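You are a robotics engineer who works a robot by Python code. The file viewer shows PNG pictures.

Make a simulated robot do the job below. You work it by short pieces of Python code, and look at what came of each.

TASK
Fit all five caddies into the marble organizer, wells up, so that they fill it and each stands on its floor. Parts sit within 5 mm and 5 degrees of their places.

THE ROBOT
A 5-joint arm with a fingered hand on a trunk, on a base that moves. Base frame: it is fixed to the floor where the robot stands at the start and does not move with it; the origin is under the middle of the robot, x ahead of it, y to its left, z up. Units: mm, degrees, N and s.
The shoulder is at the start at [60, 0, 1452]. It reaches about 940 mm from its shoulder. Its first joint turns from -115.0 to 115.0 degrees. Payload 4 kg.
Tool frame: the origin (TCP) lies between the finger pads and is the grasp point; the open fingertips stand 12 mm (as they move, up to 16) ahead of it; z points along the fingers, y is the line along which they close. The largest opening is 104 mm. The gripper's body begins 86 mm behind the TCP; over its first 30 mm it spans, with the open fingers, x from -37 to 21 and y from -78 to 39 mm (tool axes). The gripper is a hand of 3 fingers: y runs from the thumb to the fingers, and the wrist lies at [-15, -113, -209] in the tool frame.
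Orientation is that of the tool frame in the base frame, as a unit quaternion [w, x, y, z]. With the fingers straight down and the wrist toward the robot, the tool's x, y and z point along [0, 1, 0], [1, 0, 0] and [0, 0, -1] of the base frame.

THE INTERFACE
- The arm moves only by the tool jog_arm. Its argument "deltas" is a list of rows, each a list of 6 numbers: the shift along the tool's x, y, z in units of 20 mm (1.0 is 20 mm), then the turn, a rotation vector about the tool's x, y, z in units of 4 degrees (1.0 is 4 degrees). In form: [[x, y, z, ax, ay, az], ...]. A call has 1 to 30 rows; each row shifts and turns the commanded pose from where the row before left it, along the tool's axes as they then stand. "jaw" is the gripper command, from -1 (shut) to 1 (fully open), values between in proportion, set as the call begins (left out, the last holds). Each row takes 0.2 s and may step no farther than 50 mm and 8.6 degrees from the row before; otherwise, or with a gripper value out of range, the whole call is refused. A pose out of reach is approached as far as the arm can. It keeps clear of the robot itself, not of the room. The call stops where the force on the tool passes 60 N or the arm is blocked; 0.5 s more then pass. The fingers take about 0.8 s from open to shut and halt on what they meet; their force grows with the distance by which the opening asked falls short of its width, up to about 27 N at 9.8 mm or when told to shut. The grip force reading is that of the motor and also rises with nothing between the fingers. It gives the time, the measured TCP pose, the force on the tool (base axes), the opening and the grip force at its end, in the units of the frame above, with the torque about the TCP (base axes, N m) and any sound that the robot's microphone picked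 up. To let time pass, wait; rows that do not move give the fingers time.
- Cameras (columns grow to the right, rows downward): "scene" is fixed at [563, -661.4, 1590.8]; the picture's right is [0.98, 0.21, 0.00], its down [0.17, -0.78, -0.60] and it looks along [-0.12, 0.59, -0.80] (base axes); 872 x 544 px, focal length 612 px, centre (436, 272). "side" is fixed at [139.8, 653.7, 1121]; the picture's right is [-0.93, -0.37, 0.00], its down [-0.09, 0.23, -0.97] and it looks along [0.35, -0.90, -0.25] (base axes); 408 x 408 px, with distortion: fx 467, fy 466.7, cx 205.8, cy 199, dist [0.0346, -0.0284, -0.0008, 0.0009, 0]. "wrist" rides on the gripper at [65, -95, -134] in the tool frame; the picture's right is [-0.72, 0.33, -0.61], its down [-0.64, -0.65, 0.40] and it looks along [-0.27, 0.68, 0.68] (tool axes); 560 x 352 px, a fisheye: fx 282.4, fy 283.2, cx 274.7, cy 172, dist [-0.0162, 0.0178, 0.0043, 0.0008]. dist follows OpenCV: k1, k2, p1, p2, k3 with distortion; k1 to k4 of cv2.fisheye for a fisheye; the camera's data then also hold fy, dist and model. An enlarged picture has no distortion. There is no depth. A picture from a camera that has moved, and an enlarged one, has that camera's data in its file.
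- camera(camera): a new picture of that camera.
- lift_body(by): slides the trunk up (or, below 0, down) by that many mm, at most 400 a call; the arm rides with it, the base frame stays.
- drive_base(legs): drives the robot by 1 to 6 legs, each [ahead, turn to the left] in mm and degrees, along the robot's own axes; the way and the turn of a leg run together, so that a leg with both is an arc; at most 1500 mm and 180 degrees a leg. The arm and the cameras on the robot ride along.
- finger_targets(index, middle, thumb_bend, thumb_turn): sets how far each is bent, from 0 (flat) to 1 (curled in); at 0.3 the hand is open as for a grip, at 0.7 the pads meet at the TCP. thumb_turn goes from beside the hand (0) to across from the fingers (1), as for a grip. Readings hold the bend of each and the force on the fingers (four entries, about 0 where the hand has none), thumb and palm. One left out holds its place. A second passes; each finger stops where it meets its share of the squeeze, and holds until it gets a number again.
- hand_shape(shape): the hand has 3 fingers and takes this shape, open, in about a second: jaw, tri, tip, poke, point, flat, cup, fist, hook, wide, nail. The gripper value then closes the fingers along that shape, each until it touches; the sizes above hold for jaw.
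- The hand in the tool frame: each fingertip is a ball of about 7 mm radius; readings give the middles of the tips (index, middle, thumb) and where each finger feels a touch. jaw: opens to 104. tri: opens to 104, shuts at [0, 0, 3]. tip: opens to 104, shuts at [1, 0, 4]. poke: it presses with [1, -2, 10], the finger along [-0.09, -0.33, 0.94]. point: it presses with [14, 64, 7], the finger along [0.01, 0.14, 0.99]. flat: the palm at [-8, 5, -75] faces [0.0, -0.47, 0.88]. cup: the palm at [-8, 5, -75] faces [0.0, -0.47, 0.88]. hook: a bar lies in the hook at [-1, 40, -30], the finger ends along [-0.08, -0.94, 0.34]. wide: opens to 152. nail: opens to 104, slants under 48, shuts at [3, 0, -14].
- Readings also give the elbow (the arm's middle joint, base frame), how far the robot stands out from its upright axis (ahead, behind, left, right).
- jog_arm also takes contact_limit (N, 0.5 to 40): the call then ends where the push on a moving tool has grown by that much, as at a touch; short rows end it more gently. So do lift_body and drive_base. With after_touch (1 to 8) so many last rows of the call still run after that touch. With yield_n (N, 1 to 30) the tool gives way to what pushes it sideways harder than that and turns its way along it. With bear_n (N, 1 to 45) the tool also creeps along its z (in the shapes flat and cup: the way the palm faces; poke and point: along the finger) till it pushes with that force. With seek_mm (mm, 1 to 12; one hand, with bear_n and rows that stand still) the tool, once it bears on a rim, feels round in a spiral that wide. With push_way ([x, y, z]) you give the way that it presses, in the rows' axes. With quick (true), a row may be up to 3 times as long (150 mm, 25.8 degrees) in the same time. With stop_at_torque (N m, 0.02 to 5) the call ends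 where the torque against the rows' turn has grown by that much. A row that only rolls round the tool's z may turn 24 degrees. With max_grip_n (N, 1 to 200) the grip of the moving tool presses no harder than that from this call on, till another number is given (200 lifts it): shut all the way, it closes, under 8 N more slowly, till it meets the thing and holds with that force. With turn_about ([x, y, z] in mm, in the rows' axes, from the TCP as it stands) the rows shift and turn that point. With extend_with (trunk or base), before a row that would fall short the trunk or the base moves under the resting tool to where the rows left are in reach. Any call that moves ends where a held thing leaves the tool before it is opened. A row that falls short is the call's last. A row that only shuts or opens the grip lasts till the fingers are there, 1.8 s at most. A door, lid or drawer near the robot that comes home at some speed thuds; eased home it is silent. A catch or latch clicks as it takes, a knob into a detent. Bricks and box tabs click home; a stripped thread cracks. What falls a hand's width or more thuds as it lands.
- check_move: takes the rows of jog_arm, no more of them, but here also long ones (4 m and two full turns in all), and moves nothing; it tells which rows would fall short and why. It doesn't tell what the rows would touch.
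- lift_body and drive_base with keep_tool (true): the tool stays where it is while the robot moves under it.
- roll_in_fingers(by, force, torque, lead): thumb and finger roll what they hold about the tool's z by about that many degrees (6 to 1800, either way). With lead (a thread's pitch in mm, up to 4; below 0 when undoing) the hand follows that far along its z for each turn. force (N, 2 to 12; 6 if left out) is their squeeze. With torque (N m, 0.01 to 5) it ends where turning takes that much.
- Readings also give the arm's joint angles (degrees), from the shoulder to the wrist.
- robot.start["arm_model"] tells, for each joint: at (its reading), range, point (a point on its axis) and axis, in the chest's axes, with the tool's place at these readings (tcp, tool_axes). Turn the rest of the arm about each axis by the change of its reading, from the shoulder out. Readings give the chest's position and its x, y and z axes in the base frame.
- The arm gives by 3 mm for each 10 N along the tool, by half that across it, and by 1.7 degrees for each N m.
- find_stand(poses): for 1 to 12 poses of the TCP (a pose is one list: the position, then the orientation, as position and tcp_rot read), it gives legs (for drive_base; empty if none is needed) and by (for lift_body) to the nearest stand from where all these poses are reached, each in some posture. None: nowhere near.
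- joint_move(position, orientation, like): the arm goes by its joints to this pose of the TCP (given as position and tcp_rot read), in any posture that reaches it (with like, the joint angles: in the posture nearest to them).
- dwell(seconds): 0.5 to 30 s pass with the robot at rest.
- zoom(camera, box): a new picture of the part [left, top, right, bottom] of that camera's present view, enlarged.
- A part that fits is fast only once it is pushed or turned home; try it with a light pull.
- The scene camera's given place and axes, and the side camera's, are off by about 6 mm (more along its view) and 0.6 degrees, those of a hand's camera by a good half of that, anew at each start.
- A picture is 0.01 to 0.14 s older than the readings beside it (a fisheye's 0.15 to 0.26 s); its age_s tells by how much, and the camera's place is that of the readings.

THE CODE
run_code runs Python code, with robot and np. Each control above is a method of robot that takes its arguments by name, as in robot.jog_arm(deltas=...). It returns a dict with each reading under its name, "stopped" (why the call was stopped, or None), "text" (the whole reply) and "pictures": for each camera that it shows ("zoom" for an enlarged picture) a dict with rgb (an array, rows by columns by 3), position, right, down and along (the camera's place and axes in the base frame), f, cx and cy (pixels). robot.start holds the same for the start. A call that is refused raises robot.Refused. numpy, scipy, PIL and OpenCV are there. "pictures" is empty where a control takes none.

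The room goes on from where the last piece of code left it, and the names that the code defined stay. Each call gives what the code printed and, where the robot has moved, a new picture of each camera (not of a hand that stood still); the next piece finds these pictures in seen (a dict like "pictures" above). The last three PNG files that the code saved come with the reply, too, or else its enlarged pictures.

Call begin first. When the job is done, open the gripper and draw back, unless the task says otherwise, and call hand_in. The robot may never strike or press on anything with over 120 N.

Request:
begin()

```text
The code runs in /workdir/runs/start0.
time: 0.0
position: [177.7, -250.2, 1019.3]
tcp_rot: [0.0, 0.982, 0.187, 0.003]
contact_force: [0.9, 0.3, -1.0]
torque: [0.01, -0.02, 0.02]
grip_width: 103.5
grasp_force: 0.2
shape: jaw
bend: [0.3, 0.3, 0.3, 0.97]
finger forces: [0.0, 0.0, 0.0, 0.0, 0.0, 0.1]
fingertips: [[5.9, 58.8, 2.6], [-11.0, 59.0, 3.9], [-0.3, -59.0, 2.4]]
joint angles: [68.1, 68.2, 0.0, 145.9, 0.0, -71.1, 0.5]
elbow: [180.1, -305.0, 1544.4]
trunk travel left (down, up): [-965.0, 25.0]
robot x, y, heading: [-3.0, 1.3, -0.3]
stands out: [286.0, 286.0, 326.0, 387.0]
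chest position: [0.1, 1.6, 1452.4]
chest axes: [[1.0, 0.0, 0.0], [0.0, 1.0, 0.0001], [0.0, -0.0001, 1.0]]
at 0 s; pictures: scene, wrist, side
```

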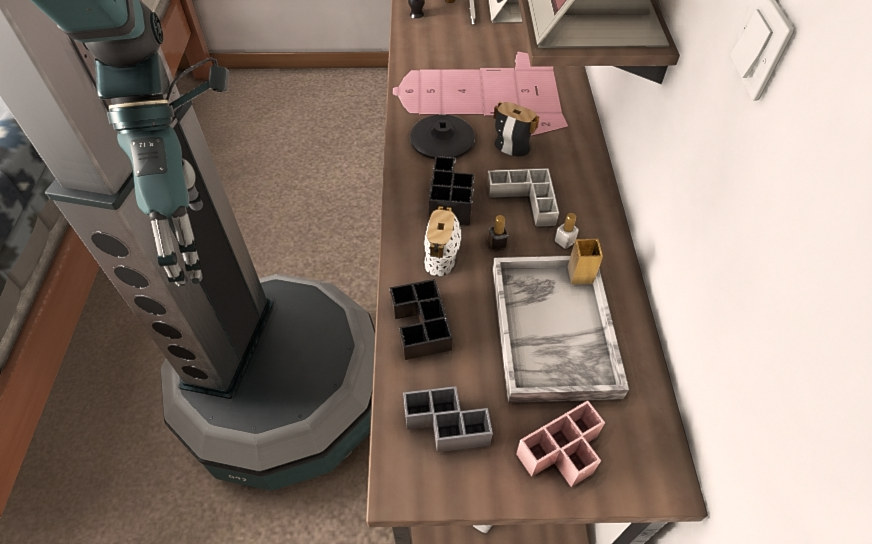

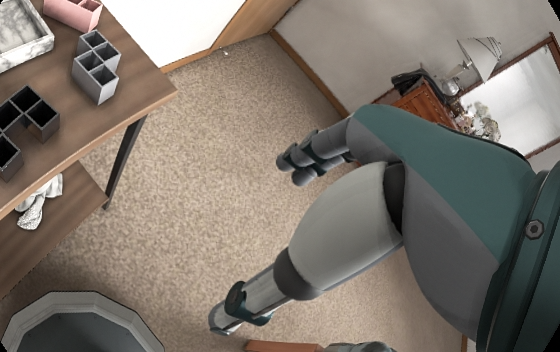

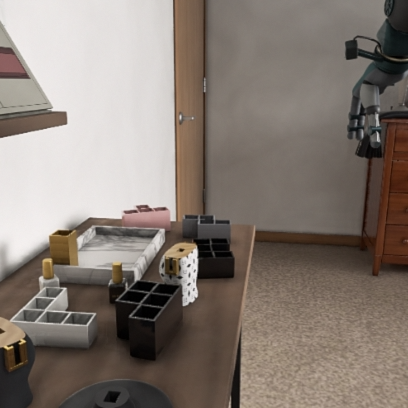

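```python
import json
s=robot.start
print({k:v for k,v in s.items() if k not in('pictures','text')})
for k,p in s['pictures'].items():
    print(k,{a:(b if a!='rgb' else b.shape) for a,b in p.items()})
from PIL import Image
def sv(p,n): Image.fromarray(p['rgb']).save(n)
z1=robot.zoom(camera='scene',box=[370,240,650,500])
z2=robot.zoom(camera='scene',box=[400,130,620,300])
z3=robot.zoom(camera='side',box=[0,180,260,380])
for z in (z1,z2,z3):
    p=z['pictures']['zoom']; print({a:(b if a!='rgb' else b.shape) for a,b in p.items()})
```

```text
{'stopped': None, 'time': 0.0, 'position': [177.7, -250.2, 1019.3], 'tcp_rot': [0.0, 0.982, 0.187, 0.003], 'contact_force': [0.9, 0.3, -1.0], 'torque': [0.01, -0.02, 0.02], 'grip_width': 103.5, 'grasp_force': 0.2, 'shape': 'jaw', 'bend': [0.3, 0.3, 0.3, 0.97], 'finger forces': [0.0, 0.0, 0.0, 0.0, 0.0, 0.1], 'fingertips': [[5.9, 58.8, 2.6], [-11.0, 59.0, 3.9], [-0.3, -59.0, 2.4]], 'joint angles': [68.1, 68.2, 0.0, 145.9, 0.0, -71.1, 0.5], 'elbow': [180.1, -305.0, 1544.4], 'trunk travel left (down, up)': [-965.0, 25.0], 'robot x, y, heading': [-3.0, 1.3, -0.3], 'stands out': [286.0, 286.0, 326.0, 387.0], 'chest position': [0.1, 1.6, 1452.4], 'chest axes': [[1.0, 0.0, 0.0], [0.0, 1.0, 0.0001], [0.0, -0.0001, 1.0]], 'arm_model': {'at': [68.14, 68.24, 0.0, 145.89, 0.0, -71.12, 0.52], 'range': [[-112.0, 112.0], [-18.0, 155.0], [0.0, 0.0], [2.0, 147.0], [0.0, 0.0], [-115.0, 115.0], [-172.0, 172.0]], 'point': [[60.0, 0.1, -99.9], [60.0, 0.1, 0.1], [95.2, -87.7, 37.8], [182.5, -305.3, 91.2], [170.3, -274.9, -23.7], [120.0, -149.4, -223.3], [135.7, -188.5, -279.2]], 'axis': [[0.0, -0.0001, -1.0], [0.9281, 0.3724, 0.0], [0.0, 0.0, 0.0], [0.9281, 0.3724, 0.0], [0.0, 0.0, 0.0], [0.9281, 0.3724, 0.0], [0.2241, -0.5585, -0.7987]], 'slides': [False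, False, False, False, False, False, False], 'tcp': [176.6, -249.0, -432.5], 'tool_axes': [[0.9307, 0.3657, 0.0054], [0.3657, -0.9307, -0.0001], [0.005, 0.002, -1.0]]}}
scene {'position': array([ 563. , -661.4, 1590.8]), 'right': array([0.9784, 0.2068, 0.    ]), 'down': array([ 0.1653, -0.7819, -0.6011]), 'along': array([-0.1243,  0.5881, -0.7992]), 'f': 611.6, 'cx': 436.0, 'cy': 272.0, 'age_s': 0.045, 'rgb': (544, 872, 3)}
wrist {'position': array([ 202.9, -136.6, 1152.4]), 'right': array([-0.5537, -0.5677,  0.6093]), 'down': array([-0.8327,  0.3745, -0.4078]), 'along': array([ 0.0033, -0.7331, -0.6801]), 'f': 282.4, 'cx': 274.7, 'cy': 172.0, 'fy': 283.2, 'dist': array([-0.0162,  0.0178,  0.0043,  0.0008]), 'model': 'fisheye', 'age_s': 0.221, 'rgb': (352, 560, 3)}
side {'position': array([ 139.8,  653.7, 1121. ]), 'right': array([-0.9307, -0.3657,  0.    ]), 'down': array([-0.0906,  0.2305, -0.9688]), 'along': array([ 0.3543, -0.9017, -0.2477]), 'f': 467.0, 'cx': 205.8, 'cy': 199.0, 'fy': 466.7, 'dist': array([ 0.0346, -0.0284, -0.0008,  0.0009,  0.    ]), 'model': 'radial', 'age_s': 0.039, 'rgb': (408, 408, 3)}
{'position': array([ 563. , -661.4, 1590.8]), 'right': array([0.9784, 0.2068, 0.    ]), 'down': array([ 0.1653, -0.7819, -0.6011]), 'along': array([-0.1243,  0.5881, -0.7992]), 'f': 1279.7, 'cx': 281.2, 'cy': 67.0, 'age_s': 0.045, 'rgb': (544, 872, 3)}
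{'position': array([ 563. , -661.4, 1590.8]), 'right': array([0.9784, 0.2068, 0.    ]), 'down': array([ 0.1653, -0.7819, -0.6011]), 'along': array([-0.1243,  0.5881, -0.7992]), 'f': 1957.2, 'cx': 199.2, 'cy': 454.4, 'age_s': 0.045, 'rgb': (544, 872, 3)}
{'position': array([ 139.8,  653.7, 1121. ]), 'right': array([-0.9307, -0.3657,  0.    ]), 'down': array([-0.0906,  0.2305, -0.9688]), 'along': array([ 0.3543, -0.9017, -0.2477]), 'f': 735.5, 'cx': 322.6, 'cy': 76.8, 'age_s': 0.039, 'rgb': (408, 408, 3)}
at 0 s; pictures: 002_zoom.png, 003_zoom.png, 004_zoom.png
```

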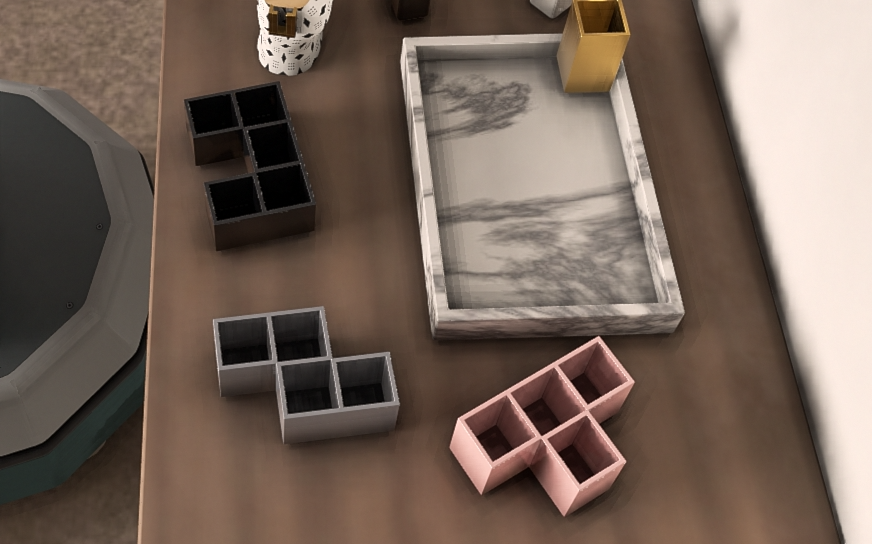

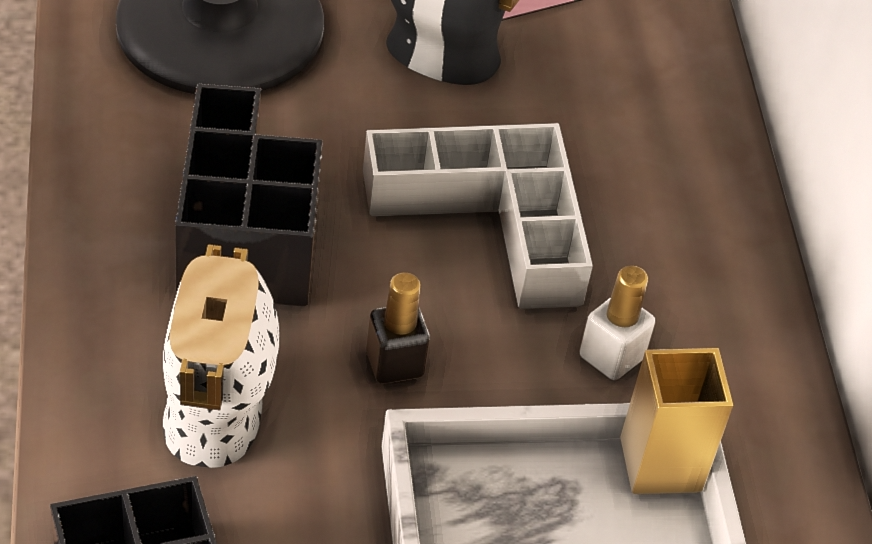

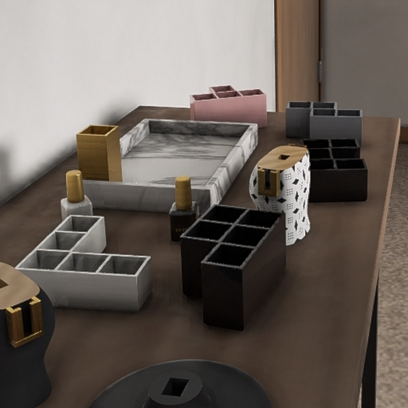

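```python
P={'Z':[(0,1),(1,1),(1,0),(2,0)],'P':[(0,0),(0,1),(0,2),(1,0),(1,1)],'U':[(1,0),(1,1),(1,2),(0,0),(0,2)],'V':[(0,2),(1,2),(2,2),(2,1),(2,0)],'T':[(0,1),(1,1),(2,1),(1,0)]}
def rots(c):
    out={}
    for k in range(4):
        mx=min(a for a,b in c);my=min(b for a,b in c)
        n=tuple(sorted((a-mx,b-my) for a,b in c))
        out.setdefault(n,k*90)
        c=[(-b,a) for a,b in c]
    return out
free={(i,j) for i in range(4) for j in range(6)}-{(3,5)}
sols=[]
def rec(fr,rem,cur):
    if not rem: sols.append(cur);return
    c=min(fr)
    for n in rem:
        for sh,k in rots(P[n]).items():
            d=(c[0]-sh[0][0],c[1]-sh[0][1])
            cs={(a+d[0],b+d[1]) for a,b in sh}
            if cs<=fr: rec(fr-cs,[r for r in rem if r!=n],cur+[(n,k,cs)])
rec(free,list(P),[])
for s_ in sols:
    g={c:n for n,k,cs in s_ for c in cs}
    print([(n,k) for n,k,cs in s_])
    for j in range(5,-1,-1): print(''.join(g.get((i,j),'#') for i in range(4)))
Z={}
Z['tray']=robot.zoom(camera='scene',box=[440,230,690,410])['pictures']['zoom']
Z['ZT']=robot.zoom(camera='scene',box=[395,370,615,500])['pictures']['zoom']
Z['U']=robot.zoom(camera='scene',box=[350,270,495,365])['pictures']['zoom']
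```

```text
[('U', 180), ('V', 90), ('Z', 0), ('P', 270), ('T', 270)]
VVV#
VPPP
VPPT
UUTT
UZZT
UUZZ
at 0 s; pictures: 005_zoom.png, 006_zoom.png, 007_zoom.png
```

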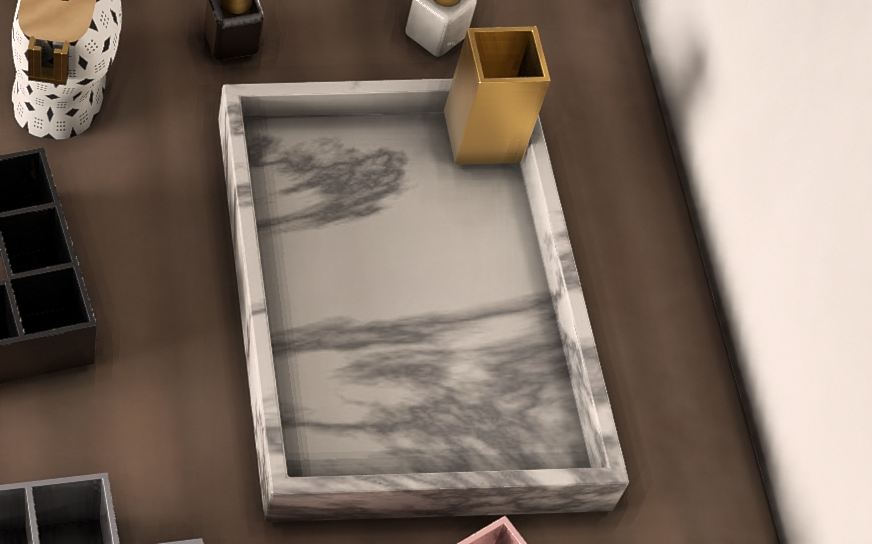

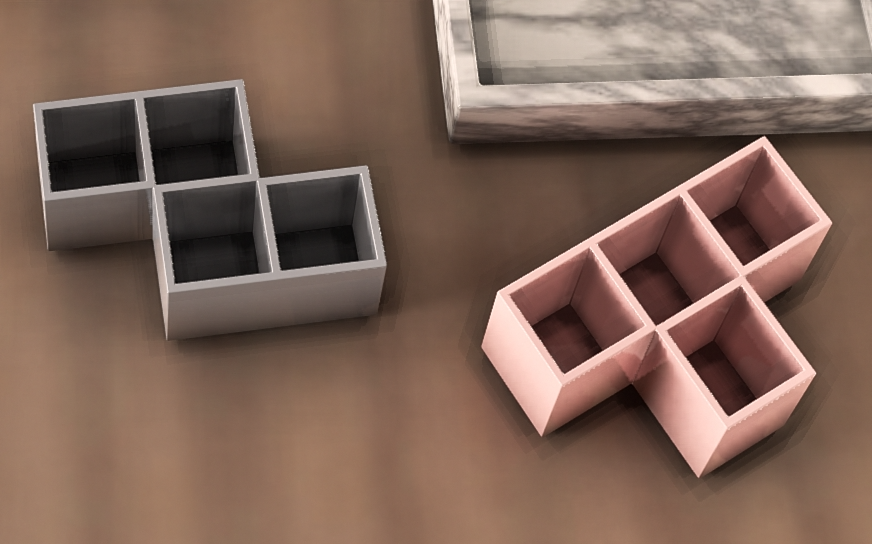

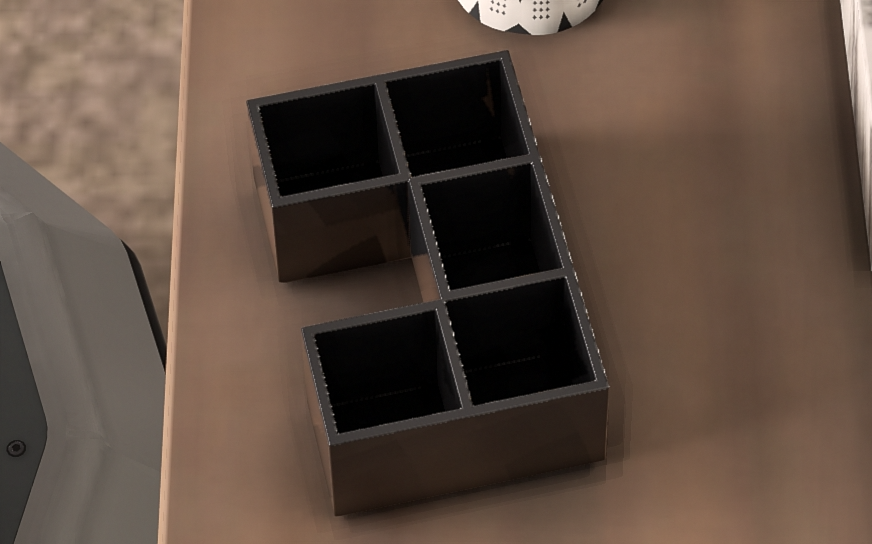

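```python
Z['PV']=robot.zoom(camera='scene',box=[415,145,570,240])['pictures']['zoom']
a=robot.zoom(camera='side',box=[30,190,170,330])['pictures']['zoom']; Z['s1']=a
b=robot.zoom(camera='side',box=[115,190,245,320])['pictures']['zoom']; Z['s2']=b
c=robot.zoom(camera='side',box=[5,270,105,370])['pictures']['zoom']; Z['s3']=c
d=robot.zoom(camera='side',box=[100,270,200,370])['pictures']['zoom']; Z['s4']=d
import cv2
def up(im,k): return cv2.resize(im,None,fx=k,fy=k,interpolation=cv2.INTER_CUBIC)
Image.fromarray(Z['PV']['rgb']).save('a.png')
Image.fromarray(np.hstack([up(a['rgb'],2),up(b['rgb'],2)])).save('b.png')
Image.fromarray(np.hstack([up(c['rgb'],2),up(d['rgb'],2)])).save('c.png')
```

```text
at 0 s; pictures: a.png, b.png, c.png
```

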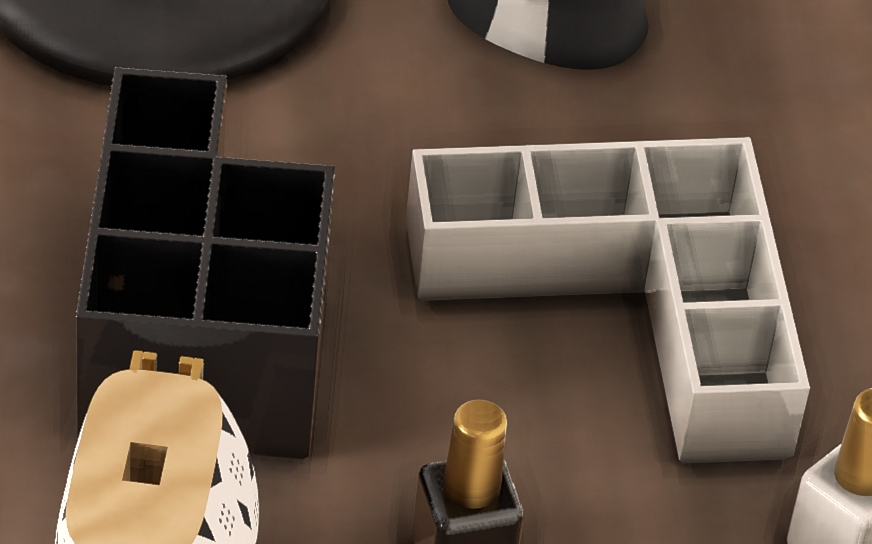

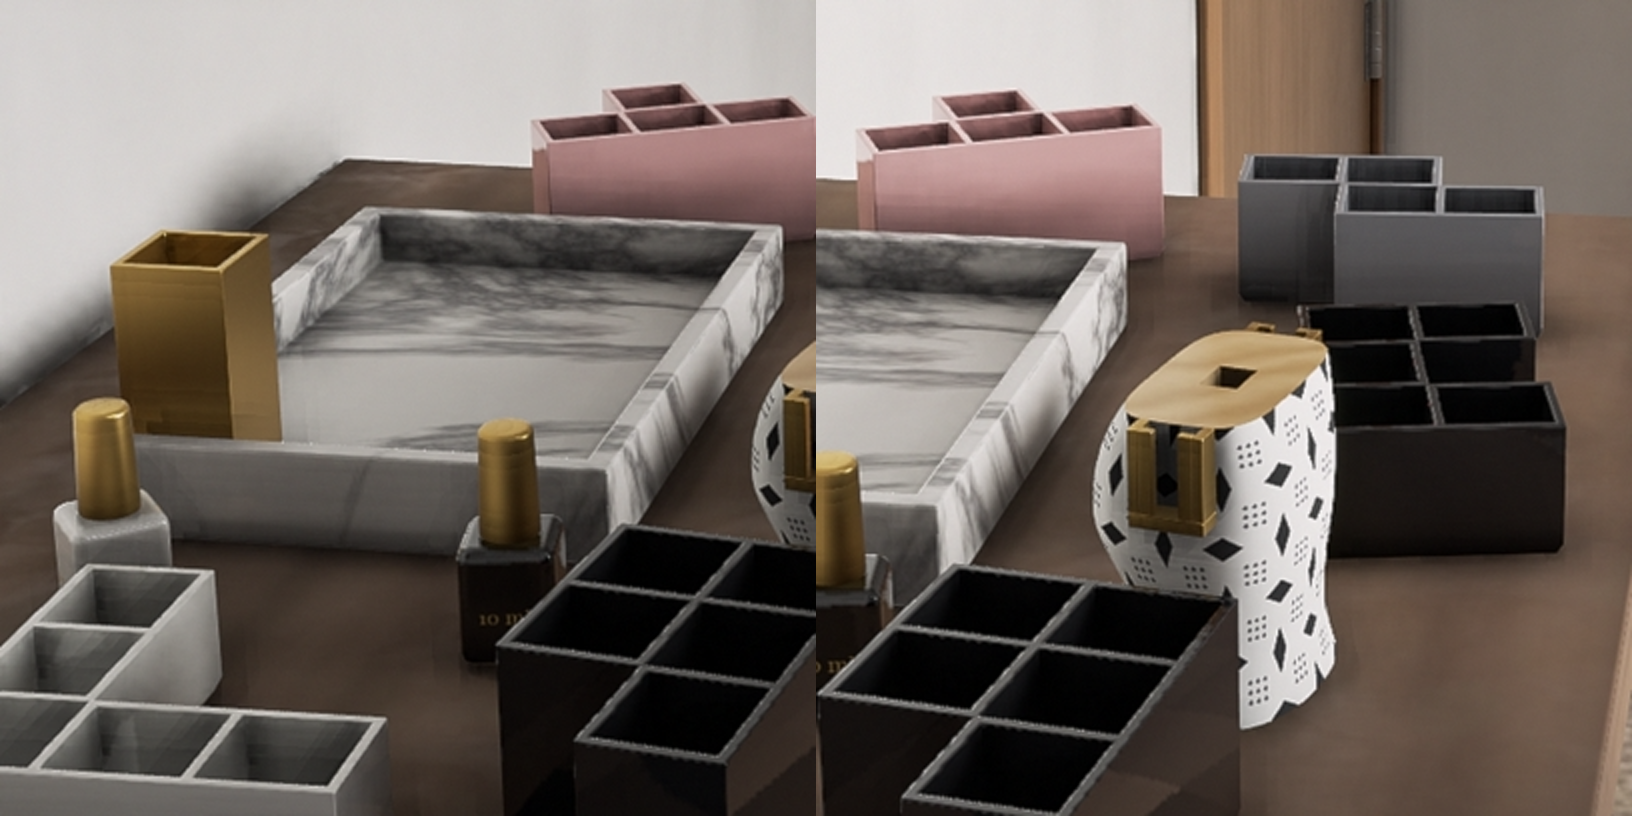

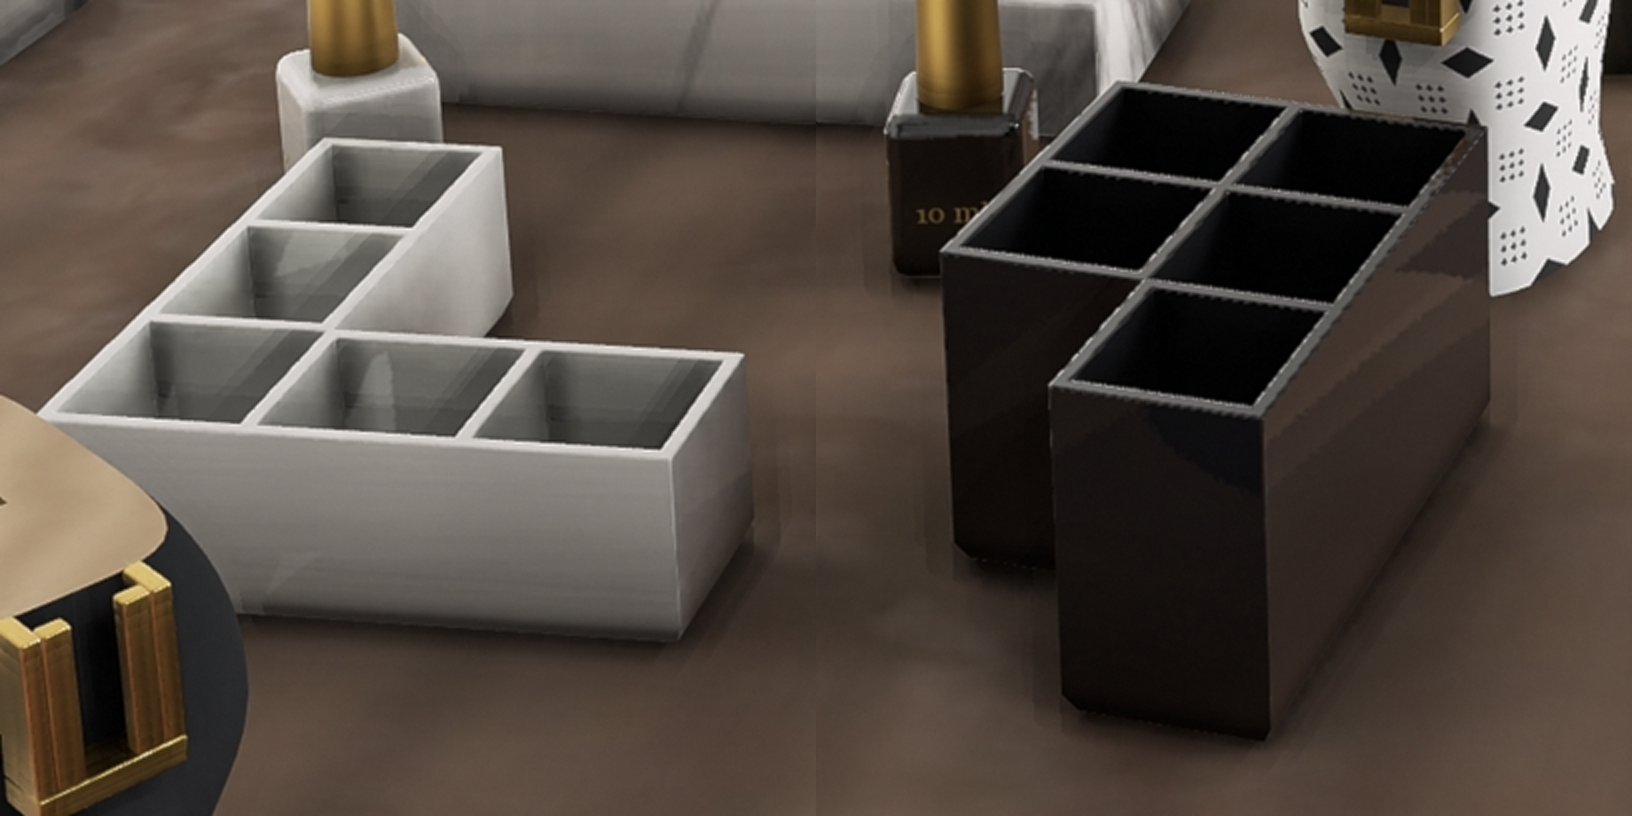

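```python
from scipy.spatial.transform import Rotation as Rot
from scipy.optimize import least_squares
np.set_printoptions(precision=1,suppress=True,linewidth=160)
def ray(p,u,v):
    d=p['right']*(u-p['cx'])/p['f']+p['down']*(v-p['cy'])/p.get('fy',p['f'])+p['along']
    return np.array(p['position'],float),d/np.linalg.norm(d)
def tri(rs):
    A=np.zeros((3,3));b=np.zeros(3)
    for o,d in rs:
        M=np.eye(3)-np.outer(d,d);A+=M;b+=M@o
    x=np.linalg.solve(A,b)
    return x,[np.linalg.norm(np.cross(x-o,d)) for o,d in rs]
def onz(p,u,v,z):
    o,d=ray(p,u,v);return o+d*(z-o[2])/d[2]
C=[('V','PV',(413,151),'s3',(672,459)),('V','PV',(424,227),'s3',(744,354)),('V','PV',(750,138),'s3',(36,414)),('V','PV',(809,387),'s3',(326,139)),('V','PV',(694,394),'s3',(501,147)),
('P','PV',(115,67),'s4',(1262,418)),('P','PV',(227,75),'s4',(1049,385)),('P','PV',(335,166),'s4',(942,251)),('P','PV',(320,335),'s4',(1117,81)),('P','PV',(78,317),'s4',(1487,126)),
('G','tray',(468,28),'s1',(222,267)),('G','tray',(536,26),'s1',(110,265)),('G','tray',(550,81),'s1',(163,230)),('G','tray',(478,84),'s1',(269,233)),
('tr','tray',(222,85),'s1',(606,470)),('tr','tray',(271,487),'s1',(783,226)),('tr','tray',(628,479),'s1',(365,207)),
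('T','ZT',(766,137),'s2',(875,152)),('T','ZT',(832,222),'s2',(857,129)),('T','ZT',(498,291),'s2',(1160,125)),('T','ZT',(561,385),'s2',(1138,103)),('T','ZT',(816,373),'s2',(933,95)),('T','ZT',(728,429),'s2',(1020,90)),
('Z','ZT',(33,104),'s2',(1543,220)),('Z','ZT',(243,80),'s2',(1335,211)),('Z','ZT',(368,166),'s2',(1239,180)),('Z','ZT',(386,265),'s2',(1243,154)),('Z','ZT',(168,292),'s2',(1441,157)),('Z','ZT',(44,199),'s2',(1543,187)),
('U','U',(247,100),'s2',(1566,429)),('U','U',(329,444),'s2',(1530,304)),('U','U',(609,387),'s2',(1300,305))]
for n,k1,p1,k2,p2 in C:
    u=(p2[0]%816)/2;v=p2[1]/2
    x,e=tri([ray(Z[k1],*p1),ray(Z[k2],u,v)])
    print(n,x,np.array(e))
```

```text
V [491.4 178.7 795.6] [6.6 6.6]
V [500.6 144.3 795.8] [6.7 6.7]
V [599.  207.8 796.4] [6.1 6.1]
V [628.2 100.6 795.4] [6. 6.]
V [593.8  90.4 795.2] [6.4 6.4]
P [392.7 170.9 819.6] [6.8 6.8]
P [429.  175.  819.9] [6.6 6.6]
P [470.4 141.  819.6] [6.4 6.4]
P [478.3  67.2 819.2] [6.2 6.2]
P [404.8  58.5 819.2] [6.6 6.6]
G [655.5   0.7 846.5] [6. 6.]
G [690.4  10.3 845.7] [5.9 5.9]
G [699.2 -25.6 845.3] [5.6 5.6]
G [663.9 -34.9 845.5] [6.6 6.6]
tr [533.6 -20.2 790.9] [7.1 7.1]
tr [ 591.9 -256.2  791. ] [5.9 5.9]
tr [ 756.9 -215.8  790.4] [6. 6.]
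T [ 697.7 -259.1  812.7] [5.7 5.7]
T [ 721.6 -285.6  812.1] [5.8 5.8]
T [ 614.6 -333.7  812.7] [6.6 6.6]
T [ 638.2 -361.1  812.3] [6. 6.]
T [ 719.  -339.6  812.4] [6. 6.]
T [ 692.5 -363.7  811.3] [6.1 6.1]
Z [ 446.2 -297.5  805.7] [6.7 6.7]
Z [ 516.7 -273.4  807.3] [6.5 6.5]
Z [ 564.8 -296.3  806.9] [6.2 6.2]
Z [ 577.3 -329.8  806.3] [7.1 7.1]
Z [ 506.7 -355.2  806.5] [6.5 6.5]
Z [ 458.2 -332.   806.9] [6.3 6.3]
U [ 380.6 -122.9  800.2] [6.7 6.7]
U [ 427.6 -224.5  800.1] [5.5 5.5]
U [ 495.8 -192.3  800.8] [6.4 6.4]
at 0 s; pictures: none, as the robot has not moved
```

```python
import time
sc=robot.start['pictures']['scene']
for n,uv,z in [('table front near',(367,522),757),('table back near',(706,517),757),('table front far',(391,0),757),('table back far',(587,66),757),
  ('far wall',(300,68),0),('far wall',(385,68),0),('bed1',(0,480),300),('bed2',(85,225),300),('bed1',(0,480),450),('bed2',(85,225),450),('bed leg',(205,80),0),
  ('torso',(440,232),865),('torso2',(515,113),865),('shelf lower',(487,533),300)]:
    print(n,onz(sc,*uv,z))
sd=robot.start['pictures']['side']
print('shelf', tri([ray(sc,678,58),ray(sd,0,125)]), tri([ray(sc,531,58),ray(sd,67,112)]))
for n,uv in [('back wall floor',(300,245)),('dresser leg',(377,275)),('door',(204,240))]: print(n,onz(sd,*uv,0))
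r=robot.hand_shape(shape='tip'); print(r['text'])
r=robot.jog_arm(deltas=[[0]*6]*2,jaw=-0.3); print(r['text'])
z=robot.zoom(camera='scene',box=[100,150,280,300])
z=robot.zoom(camera='side',box=[320,70,408,170])
```

```text
table front near [ 429.6 -465.8  757. ]
table back near [ 862.7 -367.8  757. ]
table front far [140.  781.8 757. ]
table back far [649.  599.7 757. ]
far wall [-491.9 1472.     0. ]
far wall [-130.6 1548.4    0. ]
bed1 [-421.6 -436.6  300. ]
bed2 [-634.4  246.3  300. ]
bed1 [-307.2 -462.8  450. ]
bed2 [-495.2  140.8  450. ]
bed leg [-859.  1307.1    0. ]
torso [440.1 -49.5 865. ]
torso2 [516.8 262.1 865. ]
shelf lower [ 597.  -329.2  300. ]
shelf (array([ 716.9,  105.9, 1078.6]), [np.float64(32.3522162801388), np.float64(32.35221628013873)]) (array([ 540.2,  129.4, 1075.3]), [np.float64(5.998426052551049), np.float64(5.998426052550748)])
back wall floor [  654.7 -2458.4     0. ]
dresser leg [  135.3 -2106.1     0. ]
door [ 1318.5 -2310.5     0. ]
time: 0.9
position: [177.7, -250.2, 1019.3]
tcp_rot: [0.0, 0.983, 0.186, 0.003]
contact_force: [-0.2, 0.1, -0.5]
torque: [0.02, 0.01, 0.01]
grip_width: 103.0
grasp_force: 0.0
shape: tip
bend: [0.31, 0.9, 0.3, 0.97]
finger forces: [0.0, 0.1, 0.0, 0.0, 0.0, 0.0]
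fingertips: [[0.4, 57.8, 2.2], [-9.4, -2.9, -42.0], [-0.3, -59.0, 2.4]]
joint angles: [68.1, 68.2, 0.0, 145.9, 0.0, -71.1, 0.5]
elbow: [180.1, -305.0, 1544.4]
trunk travel left (down, up): [-965.0, 25.0]
robot x, y, heading: [-3.0, 1.3, -0.3]
stands out: [286.0, 286.0, 326.0, 387.0]
chest position: [0.1, 1.6, 1452.4]
chest axes: [[1.0, 0.0, 0.0], [0.0, 1.0, 0.0], [0.0, 0.0, 1.0]]
time: 2.5
position: [177.7, -250.2, 1019.3]
tcp_rot: [0.0, 0.982, 0.187, 0.003]
contact_force: [-0.3, 1.3, -0.2]
mean force: [0.0, -0.02, 0.06]
torque: [-0.01, 0.0, 0.0]
grip_width: 36.3
grasp_force: 0.0
shape: tip
bend: [0.55, 0.93, 0.56, 1.0]
finger forces: [0.0, 0.0, 0.0, 0.0, 0.0, 0.0]
fingertips: [[-0.2, 25.0, 3.8], [-9.1, -5.1, -46.9], [0.1, -25.7, 3.0]]
joint angles: [68.1, 68.2, 0.0, 145.9, 0.0, -71.1, 0.5]
elbow: [180.1, -305.0, 1544.4]
joints allow a turn about the tool's z of: [0.0, 0.0]
trunk travel left (down, up): [-965.0, 25.0]
robot x, y, heading: [-3.0, 1.3, -0.3]
stands out: [286.0, 286.0, 326.0, 387.0]
chest position: [0.1, 1.6, 1452.4]
chest axes: [[1.0, 0.0, 0.0], [0.0, 1.0, 0.0], [0.0, 0.0, 1.0]]
at 2 s; pictures: scene, wrist, side, 015_zoom.png, 016_zoom.png
```

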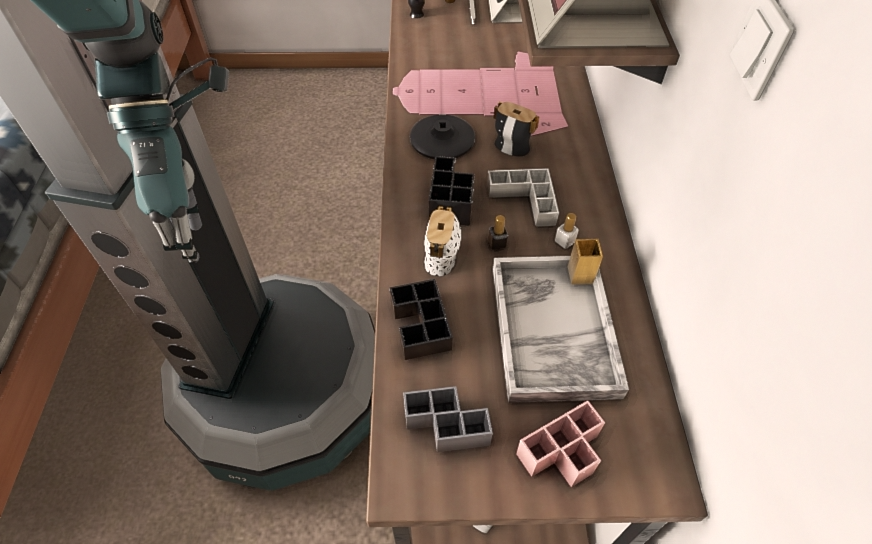

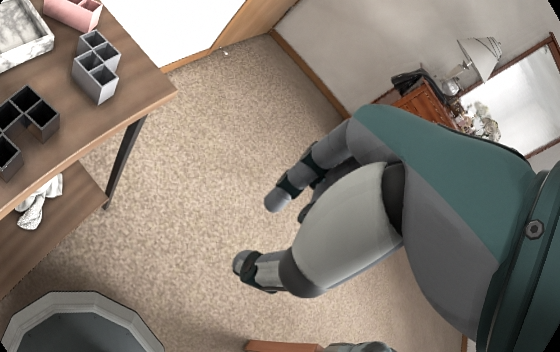

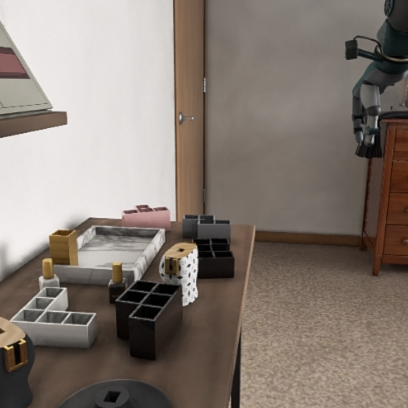

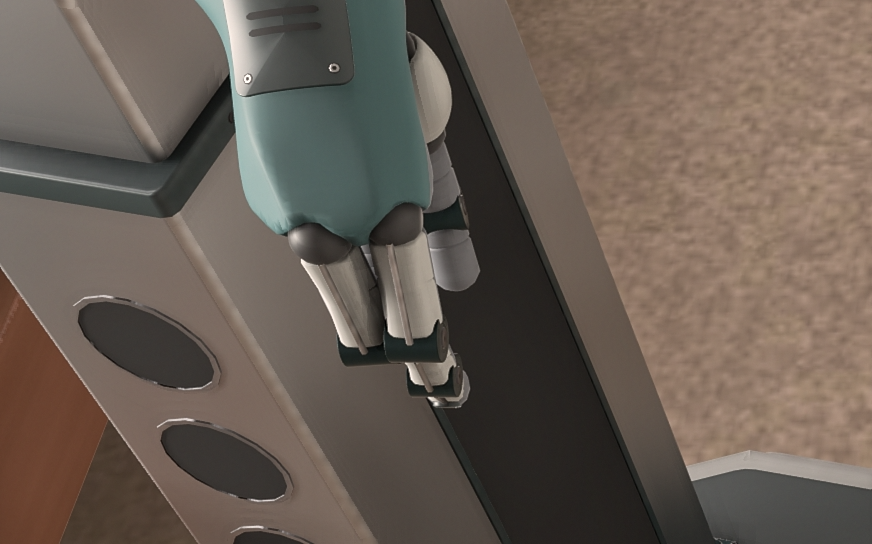

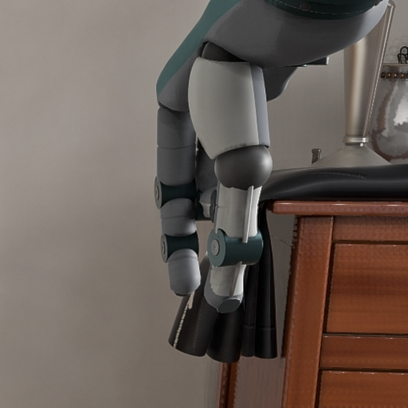

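```python
S={'r':r}
def q2R(q): return Rot.from_quat([q[1],q[2],q[3],q[0]]).as_matrix()
def R2q(R):
    x=Rot.from_matrix(R).as_quat(); return [x[3],x[0],x[1],x[2]]
def upd(r): S['r']=r; return r
def pose(r=None):
    r=r or S['r']; return np.array(r['position'],float),q2R(r['tcp_rot'])
def J1(r=None):
    r=r or S['r']; return np.array(r['chest position'])+60*np.array(r['chest axes'][0])
def Rdown(psi):
    c,s_=np.cos(np.radians(psi)),np.sin(np.radians(psi))
    return np.array([[-s_,c,0],[c,s_,0],[0,0,-1.]])
def yaw_at(p,J=None):
    J=J1() if J is None else J
    d=np.array(p[:2])-J[:2]
    return np.degrees(np.arctan2(d[1],d[0])-np.arcsin(15.2/np.linalg.norm(d)))
AX=np.array([0,0.6018,0.7987])
def Rat(p,roll=0,pitch=0):
    return Rdown(yaw_at(p))@Rot.from_rotvec([np.radians(pitch),0,0]).as_matrix()@Rot.from_rotvec(AX*np.radians(roll)).as_matrix()
def rows_for(p0,R0,poses):
    rows=[]
    for p,R in poses:
        rows.append(list(R0.T@(p-p0)/20)+list(np.degrees(Rot.from_matrix(R0.T@R).as_rotvec())/4))
        p0,R0=p,R
    return [[float(x) for x in r_] for r_ in rows]
def yawof(R): return np.degrees(np.arctan2(R[1,1],R[0,1]))
def st(r=None):
    r=r or S['r']; p,R=pose(r)
    print('t',r['time'],'p',p,'yaw %.2f'%yawof(R),'tilt',np.round(np.degrees(R[:2,2]),2),'F',r.get('mean force',r['contact_force']),'w',r['grip_width'],'gf',r['grasp_force'],'base',r['robot x, y, heading'],'stop',r['stopped'])
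def goto(p,step=25,quiet=False,R1=None,still=0,**kw):
    p=np.array(p,float);p0,R0=pose()
    R1=Rat(p) if R1 is None else R1
    ang=np.degrees(Rot.from_matrix(R0.T@R1).magnitude())
    n=int(max(1,np.ceil(np.linalg.norm(p-p0)/step),np.ceil(ang/5)))
    n=min(n,30-still)
    e0=Rot.from_matrix(Rat(p0).T@R0).as_rotvec();e1=Rot.from_matrix(Rat(p).T@R1).as_rotvec()
    ps=[]
    for i in range(1,n+1):
        t=i/n;q=p0+(p-p0)*t
        ps.append((q,Rat(q)@Rot.from_rotvec(e0*(1-t)+e1*t).as_matrix()))
    r=upd(robot.jog_arm(deltas=rows_for(p0,R0,ps)+[[0]*6]*still,**kw))
    if not quiet or r['stopped']: st()
    return r
print(yaw_at(pose()[0]),yawof(pose()[1]))
goto([330,-270,1000]); r=goto([560,-200,950]); print(r['text'])
print(r['pictures'].keys())
```

```text
-68.10098699980517 -68.43695618045571
t 4.2 p [ 328.9 -269.   998.8] yaw -47.55 tilt [-0.2  0.3] F [-0.6, 0.0, -0.1] w 36.5 gf 0.0 base [-3.0, 1.3, -0.3] stop None
t 6.7 p [ 559.8 -199.6  952.7] yaw -23.57 tilt [ 0.2 -0. ] F [0.0, -0.1, -0.2] w 36.5 gf 0.0 base [-3.0, 1.3, -0.3] stop None
time: 6.7
position: [559.8, -199.6, 952.7]
tcp_rot: [0.001, 0.837, 0.548, 0.001]
contact_force: [0.0, -0.1, -0.2]
torque: [0.0, 0.0, 0.01]
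grip_width: 36.5
grasp_force: 0.0
shape: tip
bend: [0.55, 0.93, 0.56, 1.0]
finger forces: [0.0, 0.1, 0.1, 0.0, 0.0, 0.0]
fingertips: [[-0.2, 25.0, 3.8], [-9.1, -5.1, -46.9], [0.1, -25.7, 3.0]]
joint angles: [23.5, 74.3, 0.0, 97.6, 0.0, -29.1, 0.2]
elbow: [368.5, -134.3, 1508.4]
joints allow a turn about the tool's z of: [0.0, 0.0]
trunk travel left (down, up): [-965.0, 25.0]
robot x, y, heading: [-3.0, 1.3, -0.3]
stands out: [609.0, 286.0, 326.0, 326.0]
chest position: [0.3, 1.7, 1452.4]
chest axes: [[1.0, 0.0, -0.0001], [0.0, 1.0, 0.0], [0.0001, 0.0, 1.0]]
dict_keys([])
at 7 s; pictures: scene, wrist, side
```

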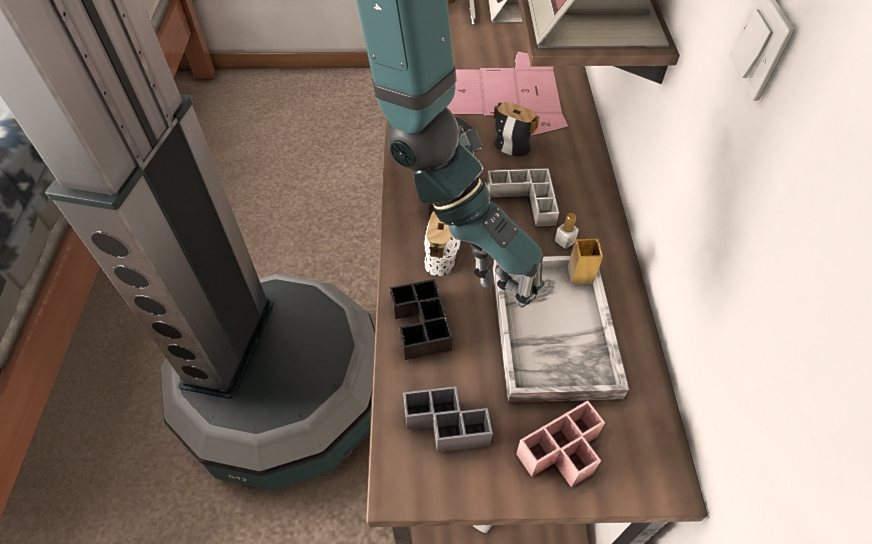

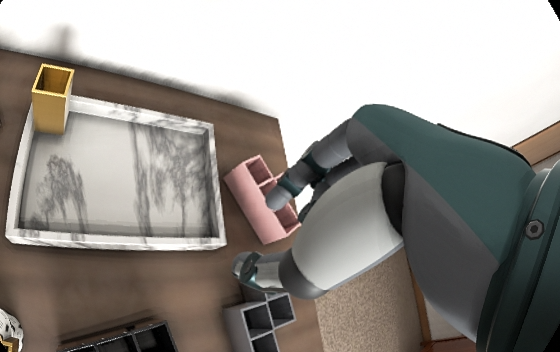

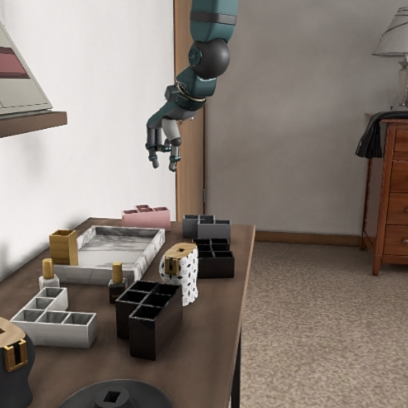

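```python
def proj(p,X):
    X=np.atleast_2d(np.array(X,float))-p['position']
    x,y,z=X@p['right'],X@p['down'],X@p['along']
    if p.get('model')=='fisheye':
        rr=np.hypot(x,y);th=np.arctan2(rr,z);k=p['dist']
        td=th*(1+k[0]*th**2+k[1]*th**4+k[2]*th**6+k[3]*th**8)
        a,b=td*x/rr,td*y/rr
    else:
        a,b=x/z,y/z
        if p.get('model')=='radial':
            k=p['dist'];r2=a*a+b*b;f=1+k[0]*r2+k[1]*r2**2+k[4]*r2**3
            a,b=a*f+2*k[2]*a*b+k[3]*(r2+2*a*a),b*f+k[2]*(r2+2*b*b)+2*k[3]*a*b
    return np.stack([p['cx']+p['f']*a,p['cy']+p.get('fy',p['f'])*b],1)
def cam(c): return robot.camera(camera=c)['pictures'][c]
def zoom(c,box):
    r=robot.zoom(camera=c,box=[int(round(b)) for b in box]); p=r['pictures']['zoom']; p['cam']=c; p['pose']=pose(); return p
SZ={'scene':(872,544),'side':(408,408),'wrist':(560,352)}
def zoom_at(c,X,k):
    p=robot.start['pictures'][c] if c!='wrist' else cam('wrist')
    u,v=proj(p,X)[0];W,H=SZ[c];w,h=W/k,H/k
    l=np.clip(u-w/2,0,W-w);t=np.clip(v-h/2,0,H-h)
    return zoom(c,[l,t,l+w,t+h])
goto([490,40,930],still=2)
p,R=pose()
a=zoom_at('side',p+[0,0,30],5); b=zoom_at('scene',p+[0,0,10],6); c=zoom_at('wrist',p,3)
print({k:v for k,v in c.items() if k!='rgb'})
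def mark(p,X,k=1,col=(255,0,0),im=None,rad=None):
    im=up(p['rgb'],k).copy() if im is None else im
    for x,(u,v) in zip(np.atleast_2d(X),proj(p,X)):
        c_=(int(round((u+0.5)*k-0.5)),int(round((v+0.5)*k-0.5)))
        cv2.circle(im,c_,2,col,-1)
        if rad: cv2.circle(im,c_,int(rad*p['f']*k/((x-p['position'])@p['along'])),col,1)
    return im
def tips(r=None):
    r=r or S['r'];p,R=pose(r);return p+np.array(r['fingertips'])@R.T
Image.fromarray(mark(a,tips(),2,rad=7)).save('a.png');Image.fromarray(mark(b,tips(),1,rad=7)).save('b.png');Image.fromarray(mark(c,tips(),2,rad=7)).save('c.png')
```

```text
t 9.6 p [488.8  41.1 927.5] yaw 3.24 tilt [0.1 0.1] F [0.01, -0.18, 0.1] w 36.5 gf 0.1 base [-3.0, 1.3, -0.3] stop None
{'position': array([ 390.2,  100.6, 1062.8]), 'right': array([ 0.4, -0.7,  0.6]), 'down': array([-0.6, -0.7, -0.4]), 'along': array([ 0.7, -0.2, -0.7]), 'f': 764.3, 'cx': 309.7, 'cy': 112.4, 'age_s': 0.219, 'cam': 'wrist', 'pose': (array([488.8,  41.1, 927.5]), array([[-0.1,  1. ,  0. ],
       [ 1. ,  0.1,  0. ],
       [ 0. ,  0. , -1. ]]))}
at 10 s; pictures: scene, wrist, side, a.png, b.png, c.png
```

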